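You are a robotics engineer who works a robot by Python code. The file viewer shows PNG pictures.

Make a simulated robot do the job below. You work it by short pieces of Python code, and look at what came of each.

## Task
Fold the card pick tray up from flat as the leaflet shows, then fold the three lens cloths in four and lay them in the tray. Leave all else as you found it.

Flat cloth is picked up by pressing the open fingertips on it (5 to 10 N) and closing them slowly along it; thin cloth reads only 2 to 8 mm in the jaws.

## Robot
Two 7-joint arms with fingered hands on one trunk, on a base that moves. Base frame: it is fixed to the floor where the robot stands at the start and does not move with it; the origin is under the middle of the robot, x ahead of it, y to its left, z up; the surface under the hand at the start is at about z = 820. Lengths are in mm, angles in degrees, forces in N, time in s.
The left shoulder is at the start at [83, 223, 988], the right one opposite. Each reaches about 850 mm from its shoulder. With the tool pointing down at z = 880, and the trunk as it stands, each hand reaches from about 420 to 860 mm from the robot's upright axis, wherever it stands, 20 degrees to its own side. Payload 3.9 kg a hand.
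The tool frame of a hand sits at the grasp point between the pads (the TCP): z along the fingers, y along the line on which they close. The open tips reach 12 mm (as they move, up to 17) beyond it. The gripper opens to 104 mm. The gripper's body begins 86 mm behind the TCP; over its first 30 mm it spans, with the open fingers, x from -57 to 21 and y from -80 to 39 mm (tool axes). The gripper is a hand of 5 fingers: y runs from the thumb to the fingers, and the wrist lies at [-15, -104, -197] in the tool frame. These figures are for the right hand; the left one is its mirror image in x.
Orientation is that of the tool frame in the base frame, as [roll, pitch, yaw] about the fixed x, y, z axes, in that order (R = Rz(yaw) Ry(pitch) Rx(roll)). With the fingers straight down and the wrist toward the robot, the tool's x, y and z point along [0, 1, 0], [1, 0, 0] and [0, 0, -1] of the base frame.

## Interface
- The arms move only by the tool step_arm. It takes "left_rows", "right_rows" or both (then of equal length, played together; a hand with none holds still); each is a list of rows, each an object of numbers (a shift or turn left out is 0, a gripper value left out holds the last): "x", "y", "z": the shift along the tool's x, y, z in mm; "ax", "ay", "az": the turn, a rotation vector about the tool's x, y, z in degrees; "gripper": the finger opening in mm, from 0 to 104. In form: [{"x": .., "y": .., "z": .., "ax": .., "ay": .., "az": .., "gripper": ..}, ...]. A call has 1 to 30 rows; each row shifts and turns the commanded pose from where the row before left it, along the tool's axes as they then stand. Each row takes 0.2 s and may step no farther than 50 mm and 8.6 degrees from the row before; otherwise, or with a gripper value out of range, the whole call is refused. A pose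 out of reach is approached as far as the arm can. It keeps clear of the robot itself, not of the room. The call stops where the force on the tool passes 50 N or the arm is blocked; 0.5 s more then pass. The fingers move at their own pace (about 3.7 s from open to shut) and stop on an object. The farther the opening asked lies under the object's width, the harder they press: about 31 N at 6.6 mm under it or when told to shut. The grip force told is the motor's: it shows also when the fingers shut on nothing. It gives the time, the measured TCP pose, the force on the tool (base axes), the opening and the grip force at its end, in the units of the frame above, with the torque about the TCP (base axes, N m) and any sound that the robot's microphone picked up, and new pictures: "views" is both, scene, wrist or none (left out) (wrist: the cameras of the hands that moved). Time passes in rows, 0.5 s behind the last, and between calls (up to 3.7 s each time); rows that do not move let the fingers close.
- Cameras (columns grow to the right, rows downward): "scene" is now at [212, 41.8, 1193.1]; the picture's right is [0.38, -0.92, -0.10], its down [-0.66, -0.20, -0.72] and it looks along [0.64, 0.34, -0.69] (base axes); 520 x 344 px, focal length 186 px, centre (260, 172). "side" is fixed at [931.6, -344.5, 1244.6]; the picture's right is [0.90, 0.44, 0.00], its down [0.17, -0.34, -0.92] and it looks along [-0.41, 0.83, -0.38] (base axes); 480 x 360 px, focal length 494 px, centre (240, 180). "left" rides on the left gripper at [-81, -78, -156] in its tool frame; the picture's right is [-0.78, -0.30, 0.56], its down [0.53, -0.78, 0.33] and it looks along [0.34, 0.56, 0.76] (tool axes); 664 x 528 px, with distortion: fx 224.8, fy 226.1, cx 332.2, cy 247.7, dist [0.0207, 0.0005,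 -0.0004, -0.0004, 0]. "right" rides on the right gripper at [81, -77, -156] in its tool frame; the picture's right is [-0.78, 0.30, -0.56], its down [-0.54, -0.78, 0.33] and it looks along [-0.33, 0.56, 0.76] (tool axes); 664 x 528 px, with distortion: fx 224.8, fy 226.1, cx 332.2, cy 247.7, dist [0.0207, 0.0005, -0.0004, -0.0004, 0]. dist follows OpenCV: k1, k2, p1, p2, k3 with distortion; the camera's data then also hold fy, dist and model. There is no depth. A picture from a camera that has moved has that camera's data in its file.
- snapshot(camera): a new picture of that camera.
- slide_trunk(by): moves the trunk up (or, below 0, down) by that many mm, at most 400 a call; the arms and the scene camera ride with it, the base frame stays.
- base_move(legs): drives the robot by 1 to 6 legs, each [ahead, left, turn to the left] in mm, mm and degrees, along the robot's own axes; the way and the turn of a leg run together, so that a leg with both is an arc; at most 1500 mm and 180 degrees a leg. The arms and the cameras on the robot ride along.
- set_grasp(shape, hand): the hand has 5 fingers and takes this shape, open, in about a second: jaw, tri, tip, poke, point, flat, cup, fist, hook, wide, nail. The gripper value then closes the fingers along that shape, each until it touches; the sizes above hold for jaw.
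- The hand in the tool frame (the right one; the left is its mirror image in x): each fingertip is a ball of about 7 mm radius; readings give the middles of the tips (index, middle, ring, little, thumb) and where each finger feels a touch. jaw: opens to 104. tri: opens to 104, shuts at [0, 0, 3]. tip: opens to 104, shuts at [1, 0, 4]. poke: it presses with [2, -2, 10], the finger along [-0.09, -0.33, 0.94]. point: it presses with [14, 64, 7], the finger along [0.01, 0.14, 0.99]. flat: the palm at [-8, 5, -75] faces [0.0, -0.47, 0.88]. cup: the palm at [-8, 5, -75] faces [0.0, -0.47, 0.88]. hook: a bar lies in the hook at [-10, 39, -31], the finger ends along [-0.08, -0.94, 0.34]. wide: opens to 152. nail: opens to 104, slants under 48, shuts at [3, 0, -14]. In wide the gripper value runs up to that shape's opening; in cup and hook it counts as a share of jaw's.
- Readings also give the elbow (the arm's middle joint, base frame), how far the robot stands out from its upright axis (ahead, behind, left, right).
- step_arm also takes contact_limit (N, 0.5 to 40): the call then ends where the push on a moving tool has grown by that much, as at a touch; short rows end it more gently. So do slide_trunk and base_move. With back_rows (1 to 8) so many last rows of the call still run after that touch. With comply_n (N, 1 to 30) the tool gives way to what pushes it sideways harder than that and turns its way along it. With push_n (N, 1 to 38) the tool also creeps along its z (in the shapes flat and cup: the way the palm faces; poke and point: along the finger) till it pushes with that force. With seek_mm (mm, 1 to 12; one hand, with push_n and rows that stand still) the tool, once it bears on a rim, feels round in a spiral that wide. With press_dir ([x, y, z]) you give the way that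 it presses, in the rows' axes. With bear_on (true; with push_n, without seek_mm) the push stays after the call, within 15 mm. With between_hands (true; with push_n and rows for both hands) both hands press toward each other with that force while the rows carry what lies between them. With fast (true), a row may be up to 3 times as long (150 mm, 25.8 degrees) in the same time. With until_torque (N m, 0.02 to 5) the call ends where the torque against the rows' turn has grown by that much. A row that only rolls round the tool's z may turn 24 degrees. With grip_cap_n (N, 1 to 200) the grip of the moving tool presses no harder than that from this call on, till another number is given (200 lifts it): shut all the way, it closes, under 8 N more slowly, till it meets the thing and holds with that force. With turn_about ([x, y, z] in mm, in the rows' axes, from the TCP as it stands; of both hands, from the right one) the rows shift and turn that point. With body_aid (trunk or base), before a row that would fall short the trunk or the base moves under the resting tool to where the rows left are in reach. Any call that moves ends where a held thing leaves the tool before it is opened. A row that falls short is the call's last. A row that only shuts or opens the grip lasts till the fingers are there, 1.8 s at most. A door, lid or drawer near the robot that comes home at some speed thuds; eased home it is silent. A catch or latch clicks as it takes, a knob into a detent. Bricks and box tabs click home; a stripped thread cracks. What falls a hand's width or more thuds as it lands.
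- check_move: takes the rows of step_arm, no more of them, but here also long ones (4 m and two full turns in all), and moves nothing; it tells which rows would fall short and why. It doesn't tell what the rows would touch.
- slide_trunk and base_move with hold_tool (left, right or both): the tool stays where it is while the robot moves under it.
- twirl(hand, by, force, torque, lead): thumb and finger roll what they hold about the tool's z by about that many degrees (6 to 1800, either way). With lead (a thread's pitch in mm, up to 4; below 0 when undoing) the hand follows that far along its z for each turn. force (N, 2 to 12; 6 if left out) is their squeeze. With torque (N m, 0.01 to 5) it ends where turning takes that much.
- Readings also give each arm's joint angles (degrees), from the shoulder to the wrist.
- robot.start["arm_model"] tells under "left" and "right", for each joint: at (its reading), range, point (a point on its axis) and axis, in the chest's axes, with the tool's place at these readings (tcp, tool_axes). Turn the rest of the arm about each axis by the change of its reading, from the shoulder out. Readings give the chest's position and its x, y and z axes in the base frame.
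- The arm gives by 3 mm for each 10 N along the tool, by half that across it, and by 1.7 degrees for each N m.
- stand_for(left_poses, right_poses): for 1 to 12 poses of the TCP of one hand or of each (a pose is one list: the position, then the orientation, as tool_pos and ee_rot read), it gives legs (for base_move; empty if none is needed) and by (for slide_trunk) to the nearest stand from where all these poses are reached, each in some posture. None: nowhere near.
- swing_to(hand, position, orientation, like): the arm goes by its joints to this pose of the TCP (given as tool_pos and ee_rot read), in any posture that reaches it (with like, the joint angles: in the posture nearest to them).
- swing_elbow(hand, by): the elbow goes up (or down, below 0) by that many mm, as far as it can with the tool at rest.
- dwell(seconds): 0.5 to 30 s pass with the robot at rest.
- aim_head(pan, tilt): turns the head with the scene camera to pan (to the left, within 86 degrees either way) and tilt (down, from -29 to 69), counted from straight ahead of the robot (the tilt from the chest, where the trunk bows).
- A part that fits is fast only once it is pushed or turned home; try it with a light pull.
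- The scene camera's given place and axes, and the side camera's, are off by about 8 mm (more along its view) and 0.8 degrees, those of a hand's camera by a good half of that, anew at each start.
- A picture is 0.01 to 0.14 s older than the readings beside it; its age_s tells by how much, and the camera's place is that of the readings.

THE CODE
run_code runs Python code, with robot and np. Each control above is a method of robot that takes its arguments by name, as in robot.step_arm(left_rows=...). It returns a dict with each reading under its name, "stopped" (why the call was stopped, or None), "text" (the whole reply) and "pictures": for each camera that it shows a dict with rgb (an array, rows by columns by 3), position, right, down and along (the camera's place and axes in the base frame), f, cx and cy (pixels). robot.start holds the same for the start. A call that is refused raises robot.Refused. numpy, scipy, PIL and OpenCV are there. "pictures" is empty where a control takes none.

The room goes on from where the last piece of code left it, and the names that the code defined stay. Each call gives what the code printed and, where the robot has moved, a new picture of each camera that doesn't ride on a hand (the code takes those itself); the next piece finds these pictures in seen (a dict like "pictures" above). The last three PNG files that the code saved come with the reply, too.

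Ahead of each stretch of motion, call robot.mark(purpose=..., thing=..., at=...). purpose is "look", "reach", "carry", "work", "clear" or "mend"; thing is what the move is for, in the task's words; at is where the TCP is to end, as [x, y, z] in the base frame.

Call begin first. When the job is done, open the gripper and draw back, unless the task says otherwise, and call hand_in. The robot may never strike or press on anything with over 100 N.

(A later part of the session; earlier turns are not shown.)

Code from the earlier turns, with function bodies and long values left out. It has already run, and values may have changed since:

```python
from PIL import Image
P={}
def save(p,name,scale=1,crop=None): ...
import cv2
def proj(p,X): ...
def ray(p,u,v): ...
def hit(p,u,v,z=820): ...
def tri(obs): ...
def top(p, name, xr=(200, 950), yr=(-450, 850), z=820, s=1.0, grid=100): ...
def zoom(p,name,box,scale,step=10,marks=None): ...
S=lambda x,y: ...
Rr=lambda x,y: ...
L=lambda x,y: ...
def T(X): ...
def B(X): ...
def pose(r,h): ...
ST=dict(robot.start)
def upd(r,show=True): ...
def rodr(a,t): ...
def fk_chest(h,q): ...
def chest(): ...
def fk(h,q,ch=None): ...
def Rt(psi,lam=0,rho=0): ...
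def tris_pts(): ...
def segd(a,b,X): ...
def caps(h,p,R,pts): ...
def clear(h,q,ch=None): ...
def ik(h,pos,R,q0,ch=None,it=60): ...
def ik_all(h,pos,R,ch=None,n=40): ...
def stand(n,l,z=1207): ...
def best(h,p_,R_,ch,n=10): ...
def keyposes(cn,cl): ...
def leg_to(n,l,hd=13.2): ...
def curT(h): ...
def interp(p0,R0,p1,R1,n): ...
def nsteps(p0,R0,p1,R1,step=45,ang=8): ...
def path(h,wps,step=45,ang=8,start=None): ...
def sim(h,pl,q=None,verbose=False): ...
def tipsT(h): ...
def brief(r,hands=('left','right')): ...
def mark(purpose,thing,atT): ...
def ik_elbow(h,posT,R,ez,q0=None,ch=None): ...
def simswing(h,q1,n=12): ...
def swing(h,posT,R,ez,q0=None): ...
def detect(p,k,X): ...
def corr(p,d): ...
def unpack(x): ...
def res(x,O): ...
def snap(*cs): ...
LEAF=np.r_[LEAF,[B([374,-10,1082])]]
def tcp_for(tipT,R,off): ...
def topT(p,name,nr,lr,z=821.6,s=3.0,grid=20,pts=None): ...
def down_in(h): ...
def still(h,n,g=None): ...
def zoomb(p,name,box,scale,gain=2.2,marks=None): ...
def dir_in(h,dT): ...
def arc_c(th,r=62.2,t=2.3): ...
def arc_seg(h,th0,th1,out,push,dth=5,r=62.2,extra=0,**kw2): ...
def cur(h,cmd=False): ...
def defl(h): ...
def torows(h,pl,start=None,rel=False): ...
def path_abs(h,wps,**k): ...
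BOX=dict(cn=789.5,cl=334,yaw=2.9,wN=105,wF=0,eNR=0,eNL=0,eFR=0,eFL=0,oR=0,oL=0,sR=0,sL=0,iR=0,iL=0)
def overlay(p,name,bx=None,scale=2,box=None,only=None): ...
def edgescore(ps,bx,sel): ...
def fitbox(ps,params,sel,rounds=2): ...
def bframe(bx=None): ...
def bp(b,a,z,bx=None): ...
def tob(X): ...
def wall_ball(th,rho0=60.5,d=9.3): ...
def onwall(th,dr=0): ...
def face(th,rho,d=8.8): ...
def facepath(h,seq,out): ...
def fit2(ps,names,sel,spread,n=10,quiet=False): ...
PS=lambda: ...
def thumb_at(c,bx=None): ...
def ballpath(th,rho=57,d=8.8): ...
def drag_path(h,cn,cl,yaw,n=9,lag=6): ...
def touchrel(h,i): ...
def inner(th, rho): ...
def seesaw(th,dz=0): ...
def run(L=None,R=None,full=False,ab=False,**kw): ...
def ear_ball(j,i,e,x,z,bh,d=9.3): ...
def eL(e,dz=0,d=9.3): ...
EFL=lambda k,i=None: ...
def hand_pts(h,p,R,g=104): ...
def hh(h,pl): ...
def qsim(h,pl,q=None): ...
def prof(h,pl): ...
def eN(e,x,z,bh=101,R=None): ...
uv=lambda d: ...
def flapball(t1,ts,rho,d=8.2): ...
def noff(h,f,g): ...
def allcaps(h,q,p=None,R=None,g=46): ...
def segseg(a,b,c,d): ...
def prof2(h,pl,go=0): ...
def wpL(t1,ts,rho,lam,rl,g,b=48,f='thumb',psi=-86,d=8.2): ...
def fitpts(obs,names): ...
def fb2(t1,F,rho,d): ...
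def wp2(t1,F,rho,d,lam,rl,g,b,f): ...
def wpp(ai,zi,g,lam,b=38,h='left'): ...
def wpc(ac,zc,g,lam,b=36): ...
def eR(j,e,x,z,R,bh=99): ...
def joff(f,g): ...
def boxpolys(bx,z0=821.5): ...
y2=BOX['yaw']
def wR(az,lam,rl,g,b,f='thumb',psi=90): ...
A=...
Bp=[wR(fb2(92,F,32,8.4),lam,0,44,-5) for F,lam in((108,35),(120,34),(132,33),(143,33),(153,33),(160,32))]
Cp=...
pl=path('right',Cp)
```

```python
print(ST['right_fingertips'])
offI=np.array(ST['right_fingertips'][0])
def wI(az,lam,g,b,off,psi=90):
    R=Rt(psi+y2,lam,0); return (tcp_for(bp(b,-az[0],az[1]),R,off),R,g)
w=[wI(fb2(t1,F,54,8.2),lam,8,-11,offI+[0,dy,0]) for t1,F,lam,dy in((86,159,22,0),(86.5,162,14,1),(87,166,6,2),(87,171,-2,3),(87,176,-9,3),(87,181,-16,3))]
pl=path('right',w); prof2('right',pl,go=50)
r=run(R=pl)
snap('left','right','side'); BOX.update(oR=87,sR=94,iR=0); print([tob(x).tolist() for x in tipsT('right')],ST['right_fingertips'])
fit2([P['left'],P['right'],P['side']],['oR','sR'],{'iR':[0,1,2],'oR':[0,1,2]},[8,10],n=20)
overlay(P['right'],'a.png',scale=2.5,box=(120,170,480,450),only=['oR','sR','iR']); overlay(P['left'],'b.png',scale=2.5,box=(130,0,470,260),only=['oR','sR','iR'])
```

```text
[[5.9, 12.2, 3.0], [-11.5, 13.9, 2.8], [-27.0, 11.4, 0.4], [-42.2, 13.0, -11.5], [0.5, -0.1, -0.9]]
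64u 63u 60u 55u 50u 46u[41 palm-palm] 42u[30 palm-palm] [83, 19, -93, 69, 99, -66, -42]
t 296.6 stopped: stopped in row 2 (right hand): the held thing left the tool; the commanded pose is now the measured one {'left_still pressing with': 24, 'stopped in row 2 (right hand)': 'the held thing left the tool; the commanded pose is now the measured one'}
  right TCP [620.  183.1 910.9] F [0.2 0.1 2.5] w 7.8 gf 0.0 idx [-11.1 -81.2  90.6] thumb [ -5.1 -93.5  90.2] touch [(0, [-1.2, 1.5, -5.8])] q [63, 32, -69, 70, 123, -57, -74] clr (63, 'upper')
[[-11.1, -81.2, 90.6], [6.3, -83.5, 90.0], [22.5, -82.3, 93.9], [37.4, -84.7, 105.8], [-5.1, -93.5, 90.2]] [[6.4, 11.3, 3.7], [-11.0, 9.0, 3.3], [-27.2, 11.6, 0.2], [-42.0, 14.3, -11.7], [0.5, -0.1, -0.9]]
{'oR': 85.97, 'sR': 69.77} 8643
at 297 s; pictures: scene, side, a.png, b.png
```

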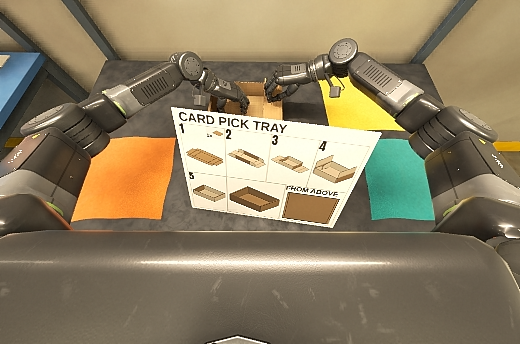

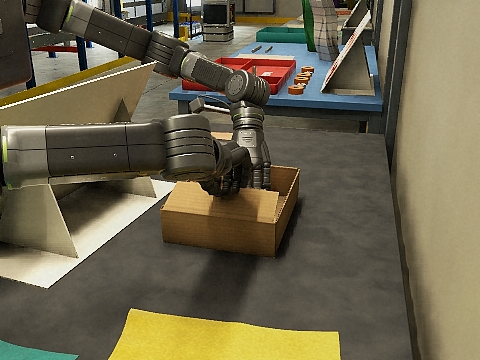

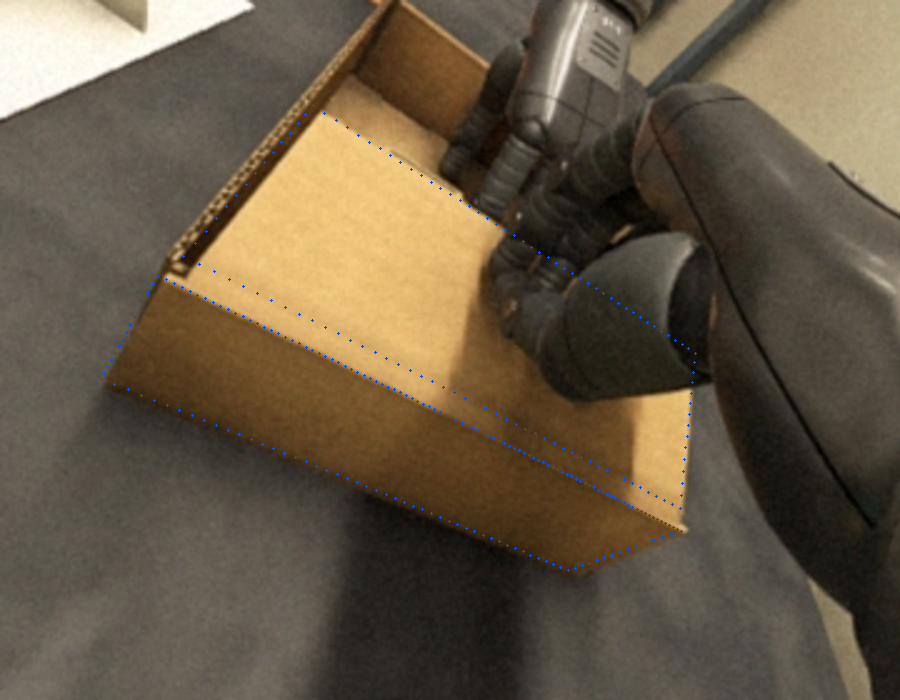

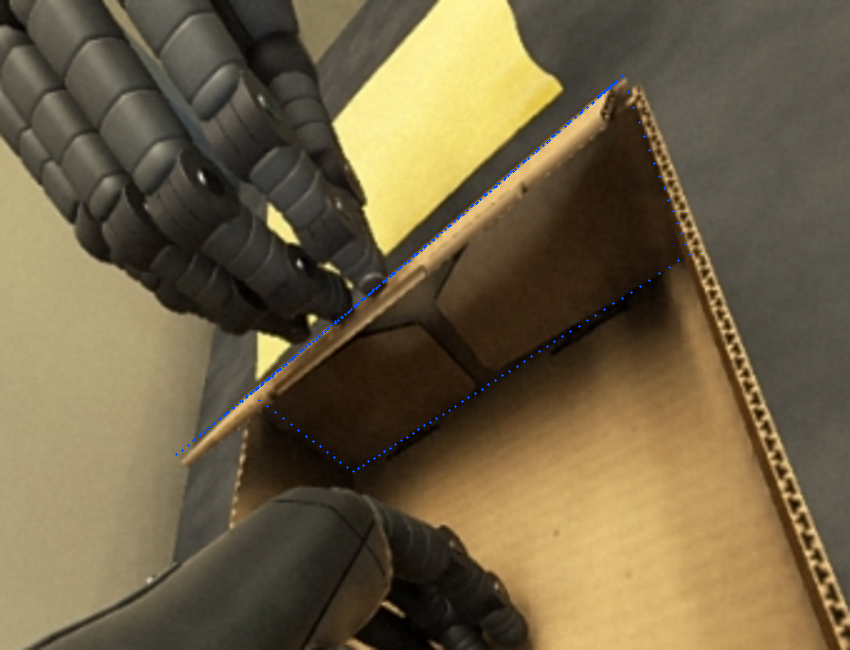

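```python
offI=np.array([6.2,11.2,3.6])
w=[wI(fb2(t1,F,54,8.2),lam,9,-11,offI) for t1,F,lam in((86.5,162,13),(87,166,6),(87,171,-1),(87,176,-7),(87,181,-13))]
w+=[wI(fb2(87,183,54,8.2),lam,g,-11,joff('idx',g)) for g,lam in((14,-15),(19,-15),(24,-15),(29,-14),(34,-14),(39,-13),(44,-13),(49,-12),(54,-12),(57,-11),(57,-11))]
w+=[wI(fb2(87,F,53.5,8.2),lam,57,-11,joff('idx',57)) for F,lam in((187,-5),(191,0),(196,3))]
pl=path('right',w); prof2('right',pl,go=50)
for (p,R,g) in pl[-5:]: print(tob(T(p+R@joff('thumb',g))),tob(T(p+R@joff('idx',g))))
mark('work','card pick tray: right inner flap down',w[-1][0]); r=run(R=pl)
snap('left','right','side'); BOX.update(oR=87,sR=109,iR=0); print([tob(x).tolist() for x in tipsT('right')],ST['right_fingertips'])
fit2([P['left'],P['right'],P['side']],['oR','sR'],{'iR':[0,1,2],'oR':[0,1,2]},[8,10],n=20)
overlay(P['right'],'a.png',scale=2.5,box=(120,170,480,450),only=['oR','sR','iR']); overlay(P['left'],'b.png',scale=2.5,box=(130,0,470,260),only=['oR','sR','iR'])
```

```text
61u 58u 53u 48u 44u[40 palm-palm] 40u[29 palm-palm] 40u[29 palm-palm] 41u[31 palm-palm] 42u[32 fing-idx] 44u[33 idx-idx] 45u[33 idx-idx] 47u[33 idx-idx] 48u[33 idx-idx] 49u[34 idx-idx] 51u[34 idx-idx] 52u[35 idx-idx] 52u[35 idx-idx] 53u[36 idx-idx] 55u[38 idx-idx] 55u[38 idx-idx] [72, 30, -83, 71, 109, -58, -58]
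[  -5.  -142.8   82.8] [-11.1 -72.4  68.3]
[  -5.  -142.8   82.8] [-11.1 -72.4  68.3]
[  -5.  -144.2   71.6] [-11.  -72.7  64.5]
[  -5.  -144.6   61.6] [-11.  -72.7  60.8]
[  -5.  -144.9   53.1] [-11.  -73.1  56.1]
t 301.2 stopped: None {'left_still pressing with': 24}
  right TCP [619.  167.5 880.5] F [-0.3 -0.4  2.7] w 56.4 gf 0.1 idx [-11.5 -72.7  57.7] thumb [  -4.8 -144.3   53.7] touch [(1, [-0.9, -1.2, -9.0])] q [72, 30, -83, 72, 109, -58, -58] clr (55, 'upper')
[[-11.5, -72.7, 57.7], [5.5, -73.1, 57.2], [22.5, -72.7, 60.5], [37.0, -70.3, 73.2], [-4.8, -144.3, 53.7]] [[6.3, 35.9, 3.2], [-10.7, 35.3, 3.7], [-27.7, 35.9, 0.5], [-42.2, 38.9, -12.0], [-0.2, -35.8, 3.4]]
{'oR': 89.2, 'sR': 109.32} 7202
at 301 s; pictures: scene, side, a.png, b.png
```

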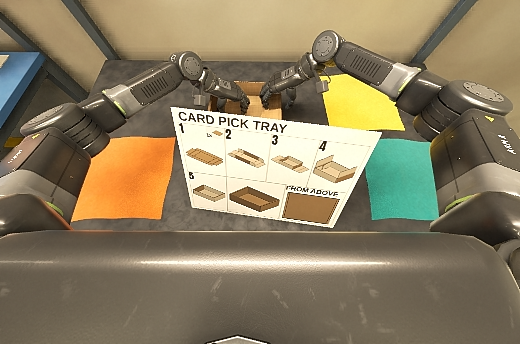

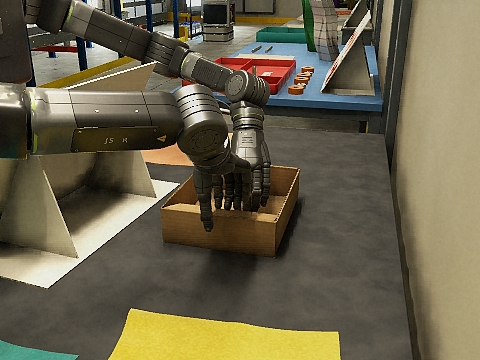

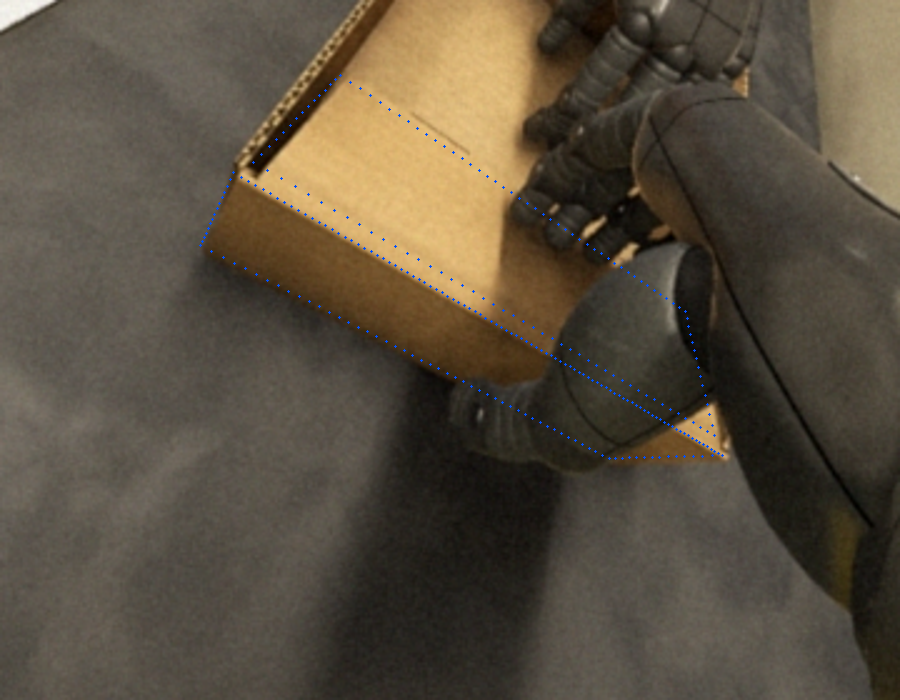

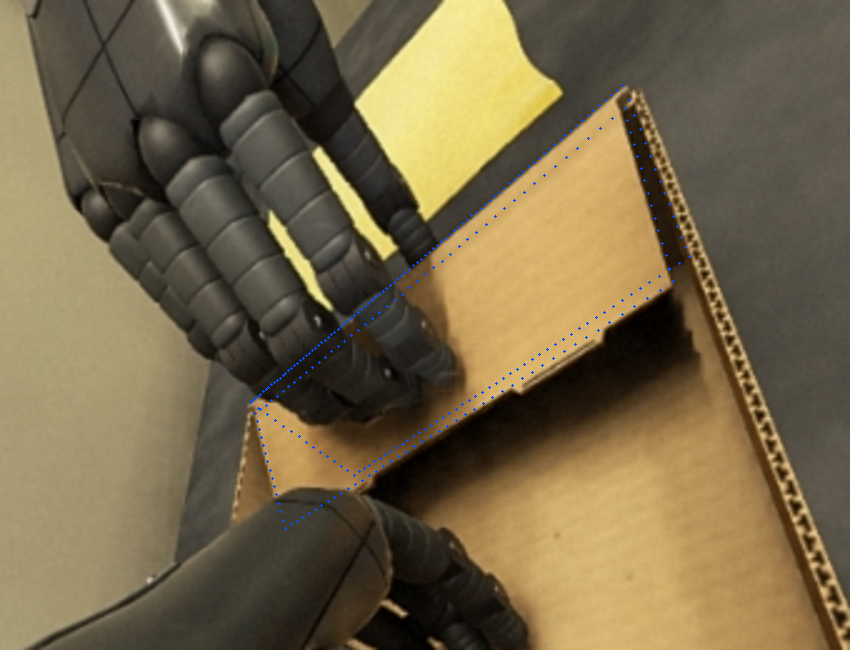

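```python
w=[wI((a_,z_),lam,g,-11,joff('idx',max(g,8)),psi) for a_,z_,g,lam,psi in((73.5,51.5,52,3,90),(74.5,47.5,47,2,90),(76,43,42,1,90),(78.5,38,38,0,91),(81.5,33.5,35,0,91),(85.5,28.5,31,0,92),(90,24.5,27,0,92),(94.5,21.5,22,0,93),(99,19.5,17,0,93),(103,18,12,0,94),(106.5,17,7,0,94),(108.5,17,0,0,94),(108.5,17,0,0,94),(108.5,17,0,0,94))]
pl=path('right',w); prof2('right',pl,go=50)
mark('work','card pick tray: right inner wall against the ears',w[-1][0]); r=run(R=pl)
snap('left','right','side'); BOX.update(oR=90,sR=90,iR=90); print([tob(x).tolist() for x in tipsT('right')],T(ST['left_wrist_force']))
overlay(P['right'],'a.png',scale=2.5,box=(120,170,480,450),only=['oR','sR','iR']); overlay(P['left'],'b.png',scale=2.5,box=(130,0,470,260),only=['oR','sR','iR'])
```

```text
53u[36 idx-idx] 50u[35 idx-idx] 48u[35 idx-idx] 44u[35 idx-idx] 43u[36 idx-idx] 41u[38 idx-idx] 41u[41 idx-idx] 39u[43 palm-idx] 40u[44 palm-idx] 39u 39u 40u 40u 40u [70, 27, -84, 66, 108, -60, -65]
t 304.6 stopped: None {'left_still pressing with': 24}
  right TCP [620.9 158.7 855.1] F [-0.5 -1.5 24.3] w 26.5 gf 30.9 idx [ -9.4 -98.3  30.8] thumb [  -3.5 -128.    34.9] touch [(0, [-0.6, -3.5, -1.4]), (1, [-2.5, -4.0, -4.4]), (2, [-0.3, -3.7, -1.9]), (4, [-0.2, 4.3, -0.6])] q [71, 28, -82, 66, 108, -60, -65] clr (43, 'upper')
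[[-9.4, -98.3, 30.8], [8.1, -97.7, 32.0], [22.6, -98.5, 34.8], [37.9, -95.5, 46.5], [-3.5, -128.0, 34.9]] [ 2.4 -0.8 23.8]
at 305 s; pictures: scene, side, a.png, b.png
```

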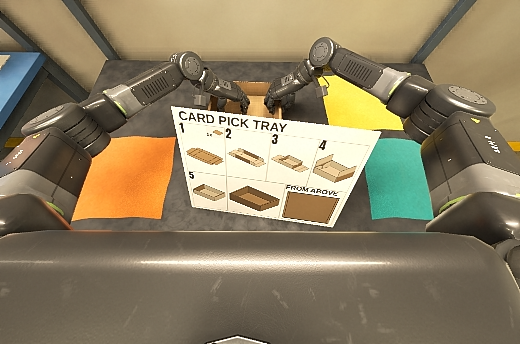

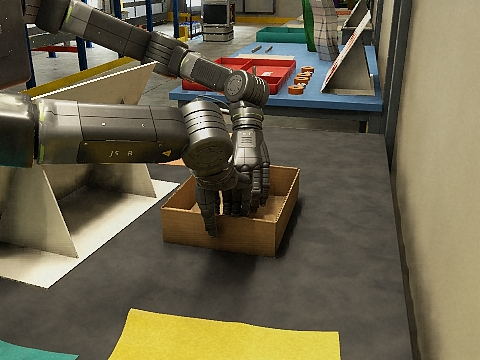

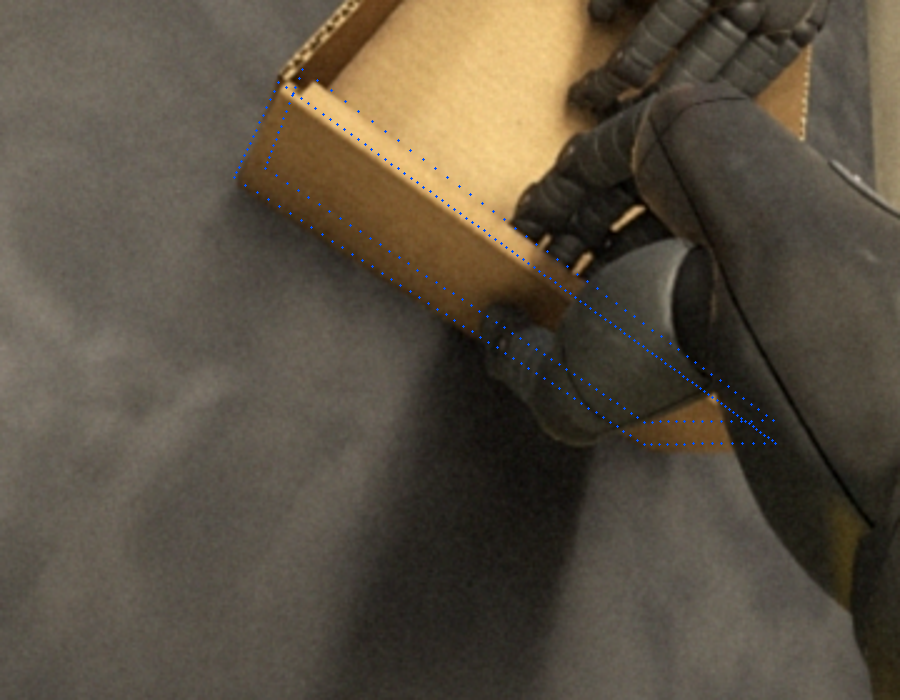

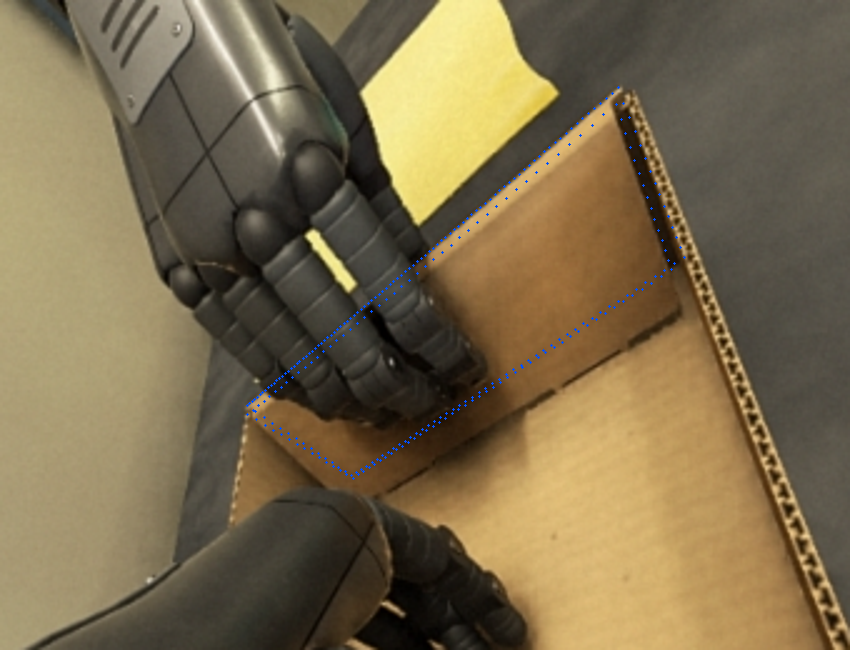

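```python
C,Bv,Av=bframe(); p0=curT('right'); print(tob(p0))
pl=path('right',[(p0+Av*4+[0,0,3],None,26),(p0+Av*8+[0,0,3],None,31),(p0+Av*10+[0,0,1],None,34),(p0+Av*10,None,34),(p0+Av*10,None,34)])
mark('mend','card pick tray: right inner wall',bp(-5,-110,20)); r=run(R=pl); print(tob(curT('right')))
snap('left'); overlay(P['left'],'a.png',scale=2.5,box=(130,0,470,260),only=['oR','sR','iR'])
```

```text
[  -2.9 -117.4   33.6]
t 306.1 stopped: None {'left_still pressing with': 24}
  right TCP [620.1 165.  841. ] F [ 0.1 -3.7  1.1] w 33.0 gf 5.2 idx [-11.6 -89.9  15.9] thumb [  -2.1 -128.8   19.2] touch [(0, [0.6, -4.0, -1.9]), (1, [-0.2, -6.8, -1.8]), (4, [-0.3, 4.2, -0.4])] q [70, 26, -83, 65, 107, -60, -64] clr (34, 'upper')
[  -3.9 -111.1   19.5]
at 306 s; pictures: scene, side, a.png
```

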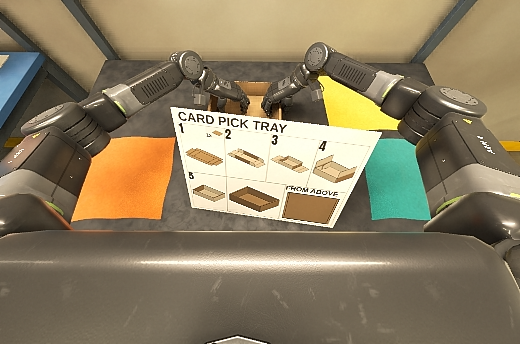

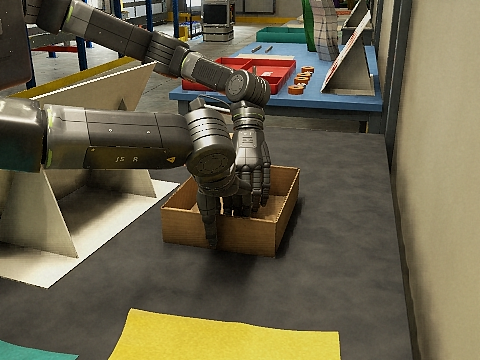

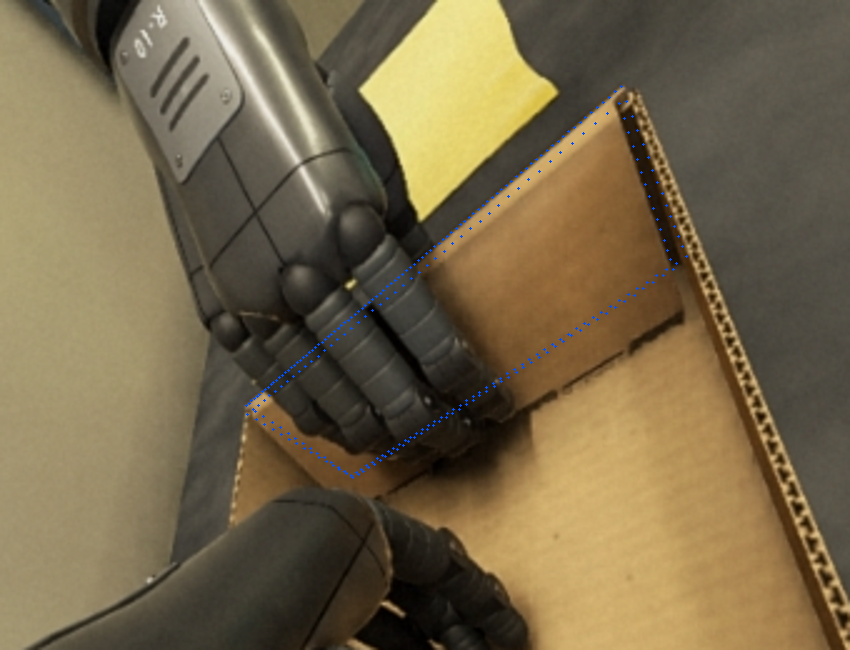

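```python
p0=curT('right')
pl=path('right',[(p0-Av*d+[0,0,z],None,g) for d,z,g in((0.5,0.5,27),(2,1,21),(4,1.5,15),(6,2,9),(7.5,2,3),(8.5,2,0),(8.5,2,0),(8.5,2,0),(8.5,2,0))])
mark('work','card pick tray: right inner wall against the ears',bp(-5,-119.5,21)); r=run(R=pl); print(tob(curT('right')),T(ST['left_wrist_force']))
snap('left','right'); overlay(P['left'],'a.png',scale=2.5,box=(130,0,470,260),only=['slot']); overlay(P['right'],'b.png',scale=2.5,box=(120,170,480,450),only=['oR','sR'])
```

```text
t 308.7 stopped: None {'left_still pressing with': 24}
  right TCP [620.2 155.8 840.1] F [ 2.4 -3.5 -3.6] w 12.7 gf 31.5 idx [ -11.2 -108.    15. ] thumb [  -4.1 -125.9   18.7] touch [(0, [-0.6, -5.0, 0.5]), (1, [0.4, -4.7, -0.2]), (2, [-0.5, -4.8, 1.1]), (4, [0.1, 3.6, -0.1])] q [70, 27, -83, 66, 107, -60, -65] clr (39, 'upper')
[  -3.4 -120.3   18.6] [-0.9  2.9 24.9]
at 309 s; pictures: scene, side, a.png, b.png
```

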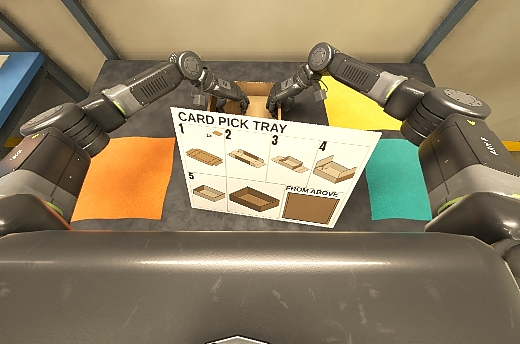

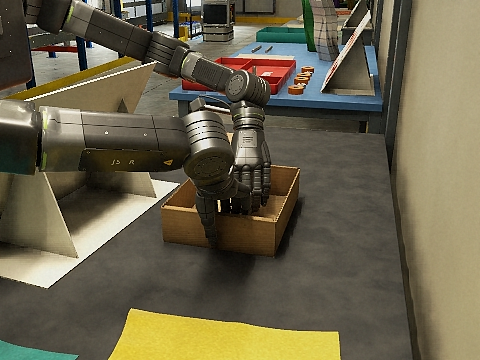

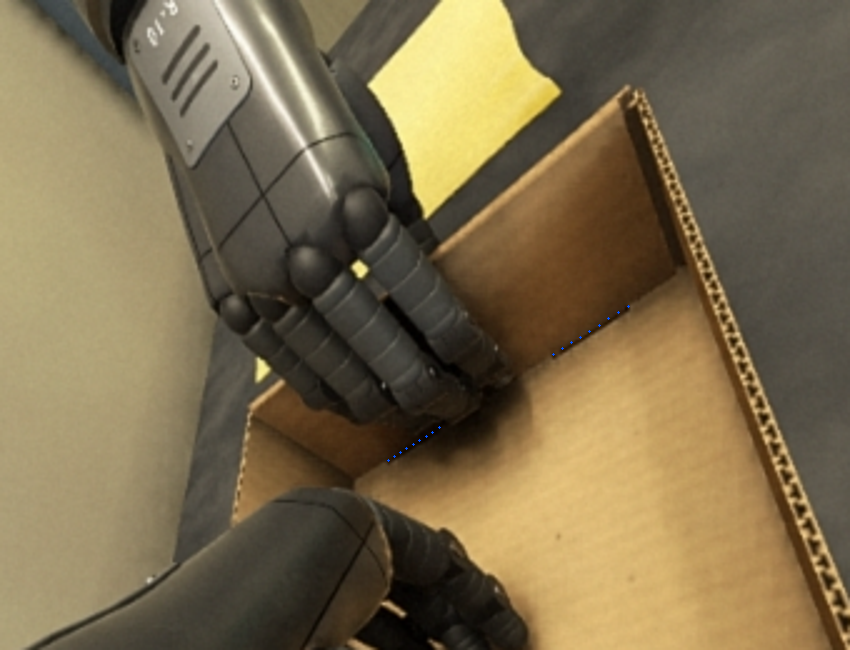

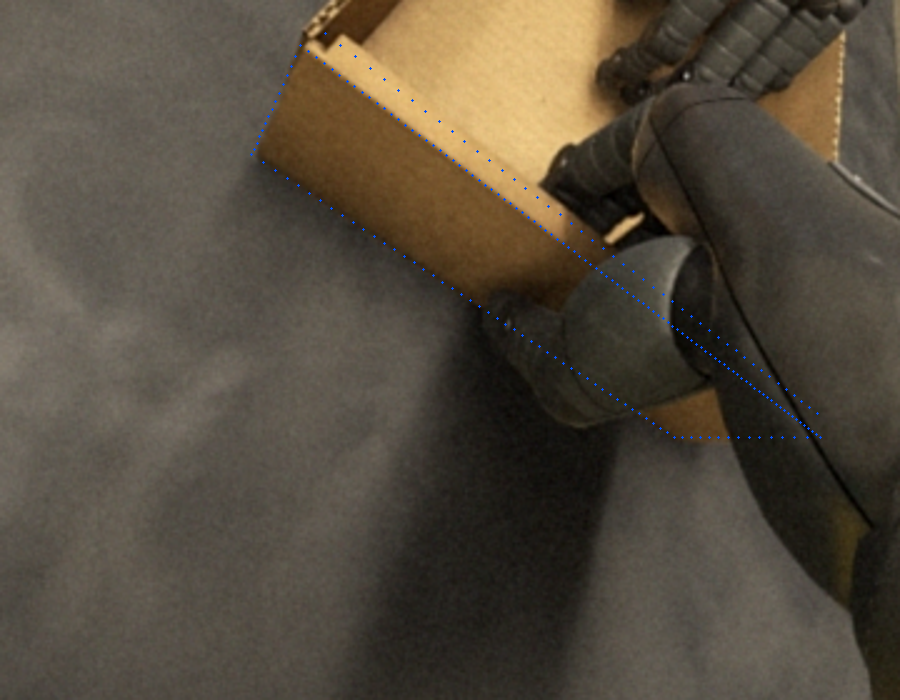

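```python
p0,R0=curT('right'),cur('right')[1]
w=[(p0,R0@rodr([1,0,0],np.radians(d)),0) for d in(0,1,2,3,4,5,5,5)]
mark('work','card pick tray: right tabs into the slots',p0-[0,0,3]); r=run(R=path('right',w),push_n=24,press_dir=down_in('right')); print(tob(curT('right')),T(ST['left_wrist_force']))
snap('left','right'); overlay(P['left'],'a.png',scale=2.5,box=(130,0,470,260),only=['slot'])
```

```text
t 310.8 stopped: None {'left_still pressing with': 24, 'heard': 'click, click'}
  right TCP [619.5 157.1 837.9] F [-4.3 -8.7 24.9] w 14.0 gf 31.3 idx [  -9.2 -108.6   13.6] thumb [  -3.9 -125.9   17. ] touch [(0, [1.0, -3.8, 0.2]), (1, [0.1, -5.1, -1.0]), (2, [-0.5, -5.2, 0.5]), (4, [-0.2, 3.8, -0.1])] q [71, 25, -85, 65, 103, -61, -61] clr (34, 'upper')
[  -4.2 -119.    16.4] [ 3.   3.4 22.8]
at 311 s; pictures: scene, side, a.png
```

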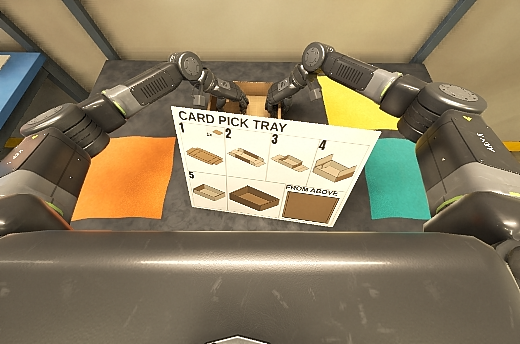

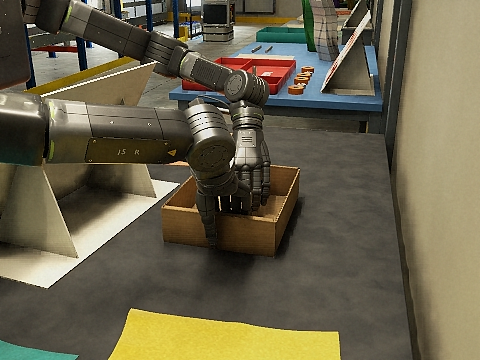

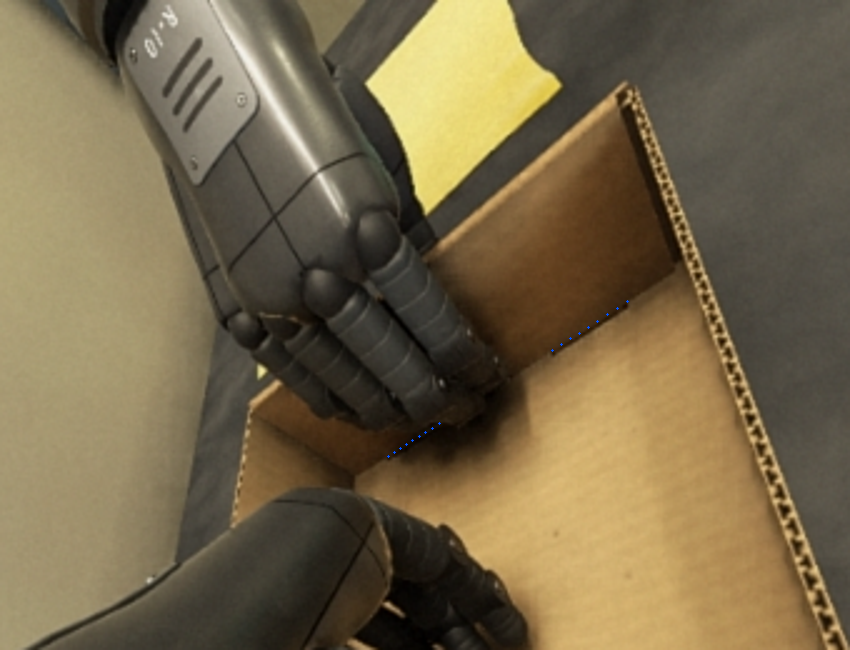

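```python
print(LEAF.shape)
def rob():
    x,y,hd=ST['robot x, y, heading']; t=T(np.array([x,y,0.])); return t[0],t[1],hd-13.2
def RF_(ahead,left,z):
    n,l,hd=rob(); a=np.radians(hd); return np.array([n+ahead*np.cos(a)-left*np.sin(a),l+ahead*np.sin(a)+left*np.cos(a),z])
print(rob())
C,Bv,Av=bframe(); pr,Rr=curT('right'),cur('right')[1]; pl_,Rl=curT('left'),cur('left')[1]
wr=[(pr+[0,0,4],Rr,18),(pr+[0,0,9]+[0.6,1.2,0],Rr,26),(pr+[0,0,14],Rr,32),(pr+[0,0,60],Rr,38),(pr+[0,0,105],Rr,44),(np.array([610,90,1040.]),Rt(45,10,0),60),(RF_(440,-260,1130),Rt(5,20,0),70)]
wl=[(pl_,Rl,50,3),(pl_+[0,0,14],Rl,50),(pl_+[0,0,60],Rl,50),(pl_+[0,0,105],Rl,50),(np.array([610,440,1040.]),Rt(-45,10,0),60),(RF_(440,260,1130),Rt(-5,20,0),70)]
pR=path('right',wr); pL=path('left',wl); qr=prof('right',pR); ql=prof('left',pL); print(len(pR),len(pL),T(fk('right',qr)[2][3]),T(fk('left',ql)[2][3]))
```

```text
(901, 3)
(np.float64(100.2), np.float64(239.9), 0.10000000000000142)
35u 36u 38u 46u 53u 67u 84u 100f 101c 99c 98c 100c 105c 103c 105c 110c 117w 117w 121w [95, 75, -77, 134, 55, -69, 60]
70f 70f 70f 70f 69f 63c 64c 57c 55c 59c 68c 83c 86c 92c 102c 113c 123p 130p [76, 74, -57, 134, 55, -72, 56]
19 18 [ 215.5 -298.2 1216.5] [ 213.1  769.6 1192.5]
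at 311 s; pictures: none, as the robot has not moved
```

```python
wr=wr[:5]+[(np.array([612,110,1040.]),Rt(48,6,0),55),(RF_(490,-190,1150),Rt(8,10,0),64)]
wl=wl[:4]+[(np.array([615,390,1040.]),Rt(-42,6,0),58),(RF_(490,190,1150),Rt(-8,10,0),64)]
pR=path('right',wr); pL=path('left',wl); qr=prof('right',pR); ql=prof('left',pL)
mark('clear','card pick tray',wr[-1][0]); r=run(L=pL,R=pR)
print(T(ST['left_elbow']),T(ST['right_elbow']))
snap('left','right','side','scene')
fit2([P['left'],P['right'],P['side']],['cn','cl','yaw'],{'wN':[1],'wF':[1],'oL':[1],'oR':[1]},[5,5,3],n=30)
overlay(P['side'],'a.png',scale=4,box=(140,140,330,290),only=['xx']); save(P['left'],'b.png'); save(P['right'],'c.png')
```

```text
35u 36u 38u 46u 53u 67u 84u 100u 105c 106c 109c 114c 123c 134c 147c 161f 171w 180w [103, 54, -82, 116, 66, -76, 57]
70f 70f 70f 70f 69f 63c 64c 60c 63c 69c 78c 91c 106c 122w 130w 142w 155w [89, 53, -64, 117, 62, -84, 52]
t 315.7 stopped: None {}
  left TCP [ 592.3  430.9 1135.9] F [0.5 0.2 0.2] w 62.9 gf 0.0 idx [ -3.9 143.1 317.2] thumb [-80.7 157.7 305. ] touch [] q [87, 53, -63, 118, 61, -84, 52] clr (146, 'wrist')
  right TCP [ 593.   55. 1139.] F [ 0.1 -0.   0.3] w 62.4 gf 0.0 idx [  10.8 -209.3  319.6] thumb [ -66.  -228.8  308. ] touch [] q [101, 54, -80, 117, 65, -77, 57] clr (173, 'fore')
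[ 325.3  712.5 1200. ] [ 321.5 -236.7 1246. ]
{'cn': 629.14, 'cl': 276.44, 'yaw': -2.43} 16131
at 316 s; pictures: scene, side, a.png, b.png, c.png
```

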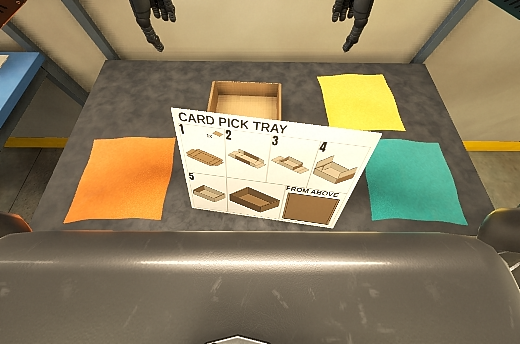

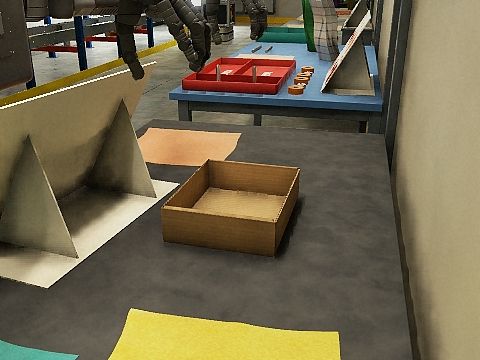

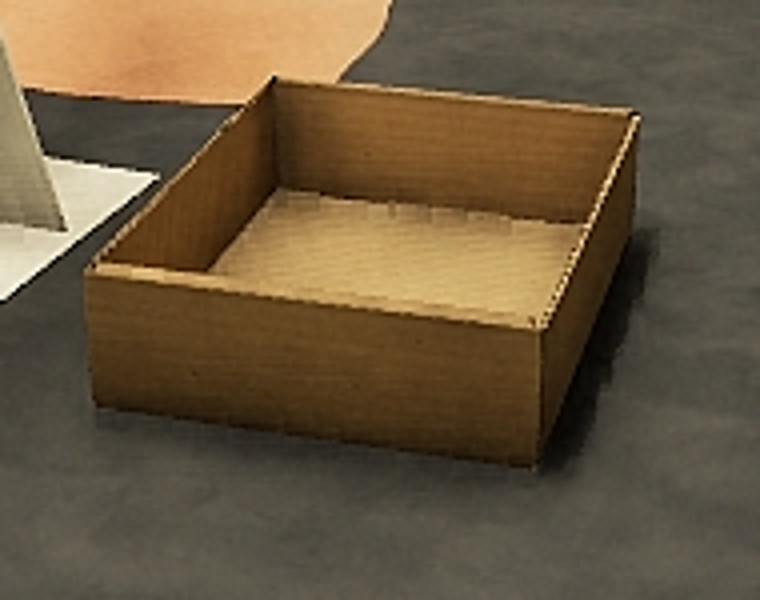

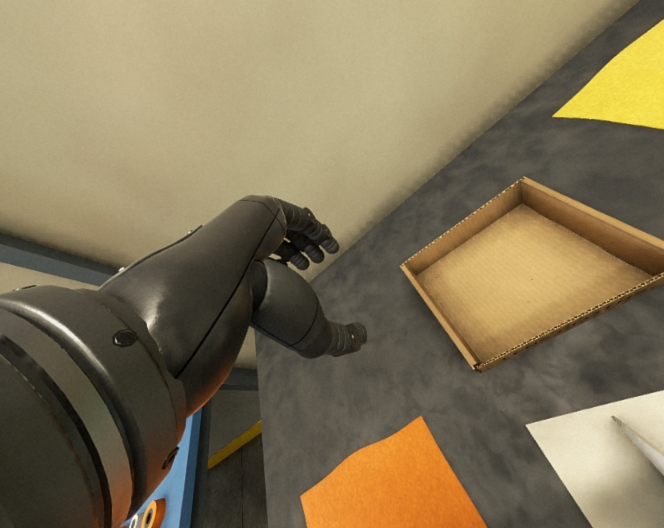

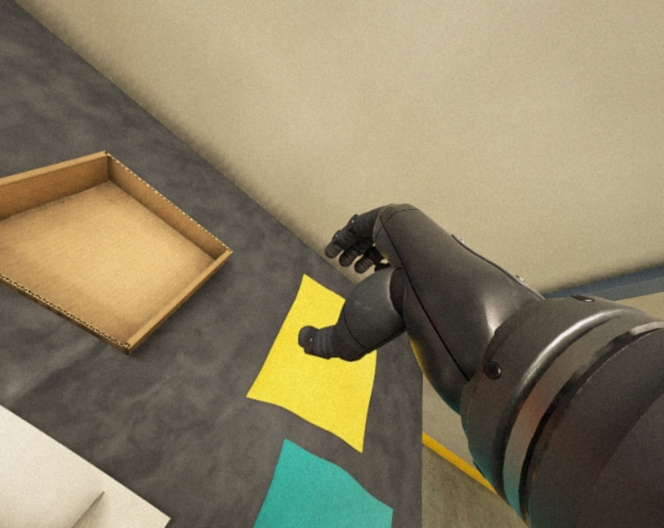

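```python
HSV={'orange':((5,110,120),(20,255,255)),'yellow':((22,110,120),(36,255,255)),'teal':((75,70,70),(100,255,255))}
def outline(p,col,z=821.5,nr=(180,900),lr=(-470,870),s=1.0):
    im=topT(p,None,nr,lr,z,s); hsv=cv2.cvtColor(im,cv2.COLOR_RGB2HSV); m=cv2.inRange(hsv,*[np.array(v) for v in HSV[col]])
    m=cv2.morphologyEx(m,cv2.MORPH_OPEN,np.ones((5,5),np.uint8)); cs,_=cv2.findContours(m,cv2.RETR_EXTERNAL,cv2.CHAIN_APPROX_NONE)
    c=max(cs,key=cv2.contourArea)[:,0,:].astype(float); return np.c_[nr[1]-c[:,1]/s,lr[1]-c[:,0]/s]
def corners(o):
    c=o.mean(0); return np.array([o[np.argmax((o-c)@d)] for d in((-1,1),(1,1),(1,-1),(-1,-1))])   # near-left, far-left, far-right, near-right
def desc(o):
    cs=corners(o); r_=cv2.minAreaRect(o.astype(np.float32)); print('corners',np.round(cs).tolist(),'sides',np.round(np.linalg.norm(cs-np.roll(cs,-1,0),axis=1)).tolist(),'rect',np.round(r_[0]),np.round(r_[1]),round(r_[2],1),'area',round(cv2.contourArea(o.astype(np.float32)))); return cs
CL={}
for col,lr in(('orange',(460,870)),('yellow',(-400,40)),('teal',(-470,-40))): print(col); CL[col]=desc(outline(P['scene'],col,lr=lr))
topT(P['scene'],'a.png',(180,930),(-490,890),821.5,0.9,50);
```

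```text
orange
corners [[230.0, 810.0], [518.0, 811.0], [527.0, 533.0], [236.0, 528.0]] sides [288.0, 278.0, 291.0, 282.0] rect [381. 668.] [298. 292.] 1.3 area 81042
yellow
corners [[579.0, -29.0], [836.0, -21.0], [853.0, -303.0], [557.0, -307.0]] sides [257.0, 283.0, 296.0, 279.0] rect [ 704. -167.] [297. 300.] 0.5 area 79060
teal
corners [[233.0, -108.0], [517.0, -205.0], [506.0, -414.0], [218.0, -399.0]] sides [300.0, 209.0, 288.0, 291.0] rect [ 369. -269.] [295. 306.] 84.3 area 78764
at 316 s; pictures: a.png
```

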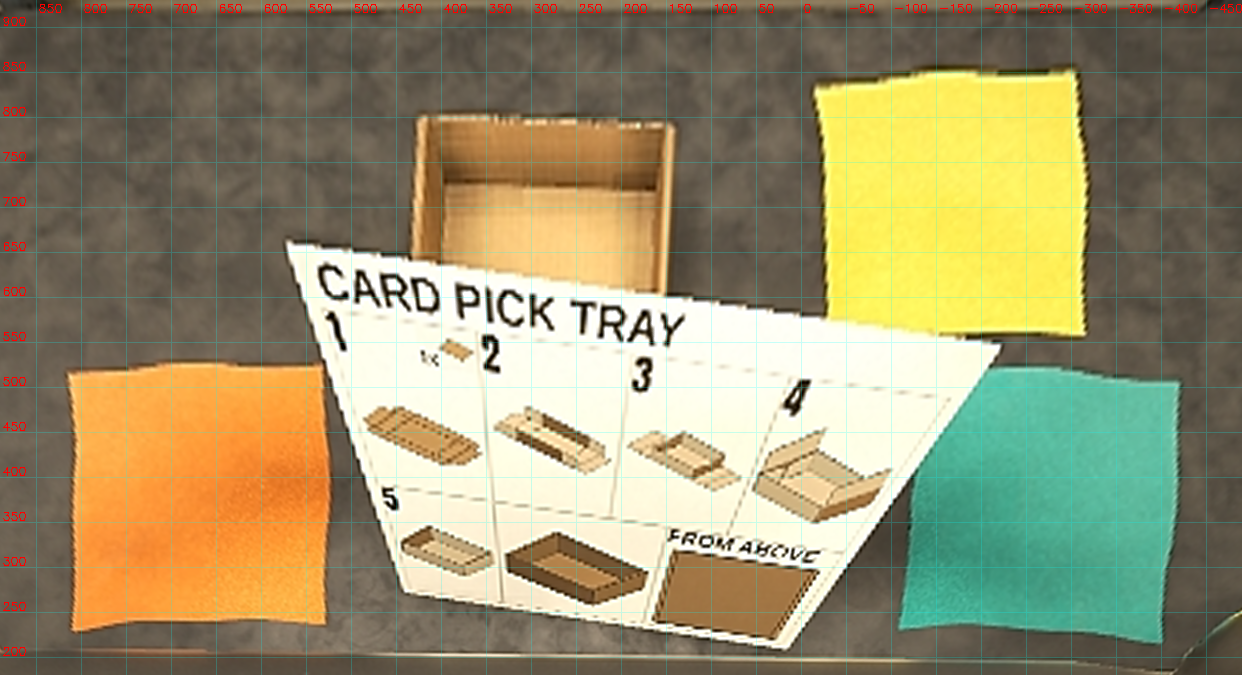

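```python
leg=leg_to(-100,400,13.2); print(leg)
mark('reach','orange lens cloth',np.array([380,563,1140.]))
r=robot.base_move(legs=[leg]); upd(r,False); print(r['stopped'],rob(),ST['stands out'],curT('left'),curT('right'))
snap('scene','left'); save(P['scene'],'a.png',2) if False else Image.fromarray(P['scene']['rgb']).resize((1040,688),Image.BICUBIC).save('a.png'); save(P['left'],'b.png')
```

```text
[-200.1, 160.3, -0.1]
None (np.float64(-103.6), np.float64(401.0), 0.0) [560.0, 350.0, 550.0, 540.0] [ 394.2  592.8 1135.4] [ 394.4  216.3 1138.8]
at 318 s; pictures: scene, side, a.png, b.png
```

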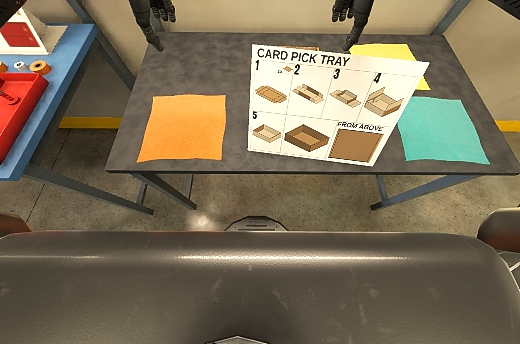

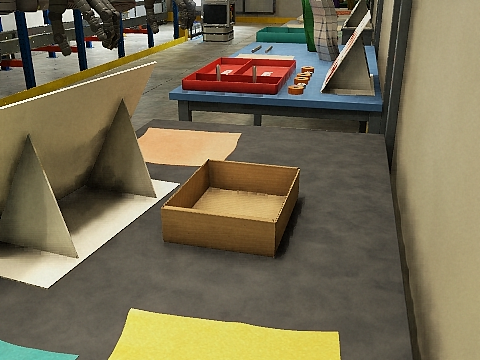

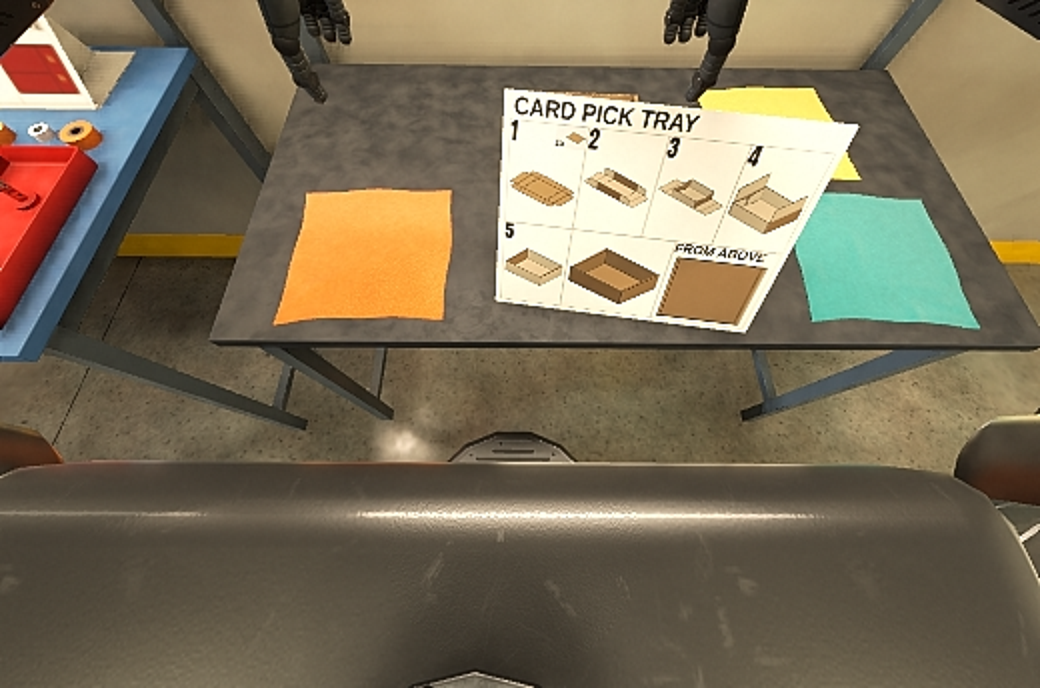

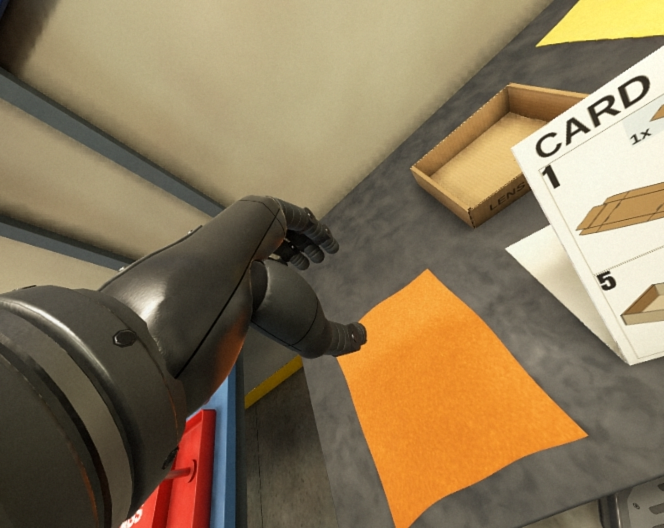

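```python
p=P['scene']
for nm,u,zs in(('left leg',(195,208),[0]),('right leg',(373.5,208.5),[0]),('blue leg',(151.5,213.5),[0]),('base front',(256,216),[100,200,300,400]),('base side',(226,231),[100,200,300]),('blue corner',(18,179),[700,760,820]),('blue back',(97,25),[700,760,820]),('table FL',(106,170),[820]),('table FR',(519,174),[820])):
    print(nm,[T(hit(p,*u,z)).round().tolist() for z in zs])
for col,lr in(('orange',(460,870)),('teal',(-470,-40))): print(col); desc(outline(P['scene'],col,lr=lr))
desc(outline(P['left'],'orange',lr=(460,870)))
```

```text
left leg [[243.0, 860.0, 0.0]]
right leg [[231.0, -487.0, 0.0]]
blue leg [[204.0, 1172.0, 0.0]]
base front [[165.0, 405.0, 100.0], [148.0, 405.0, 200.0], [132.0, 405.0, 300.0], [116.0, 405.0, 400.0]]
base side [[68.0, 604.0, 100.0], [59.0, 589.0, 200.0], [50.0, 574.0, 300.0]]
blue corner [[214.0, 1326.0, 700.0], [192.0, 1246.0, 760.0], [169.0, 1166.0, 820.0]]
blue back [[1174.0, 1332.0, 700.0], [1068.0, 1252.0, 760.0], [963.0, 1172.0, 820.0]]
table FL [[200.0, 899.0, 820.0]]
table FR [[183.0, -496.0, 820.0]]
orange
corners [[230.0, 810.0], [522.0, 811.0], [524.0, 526.0], [237.0, 525.0]] sides [292.0, 285.0, 287.0, 285.0] rect [381. 664.] [307. 294.] 0.4 area 82591
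teal
corners [[238.0, -116.0], [523.0, -229.0], [504.0, -422.0], [220.0, -403.0]] sides [307.0, 194.0, 285.0, 288.0] rect [ 372. -275.] [295. 300.] 85.0 area 75768
corners [[242.0, 796.0], [488.0, 799.0], [528.0, 521.0], [246.0, 515.0]] sides [246.0, 281.0, 282.0, 281.0] rect [387. 655.] [293. 288.] 1.0 area 75298
at 318 s; pictures: none, as the robot has not moved
```

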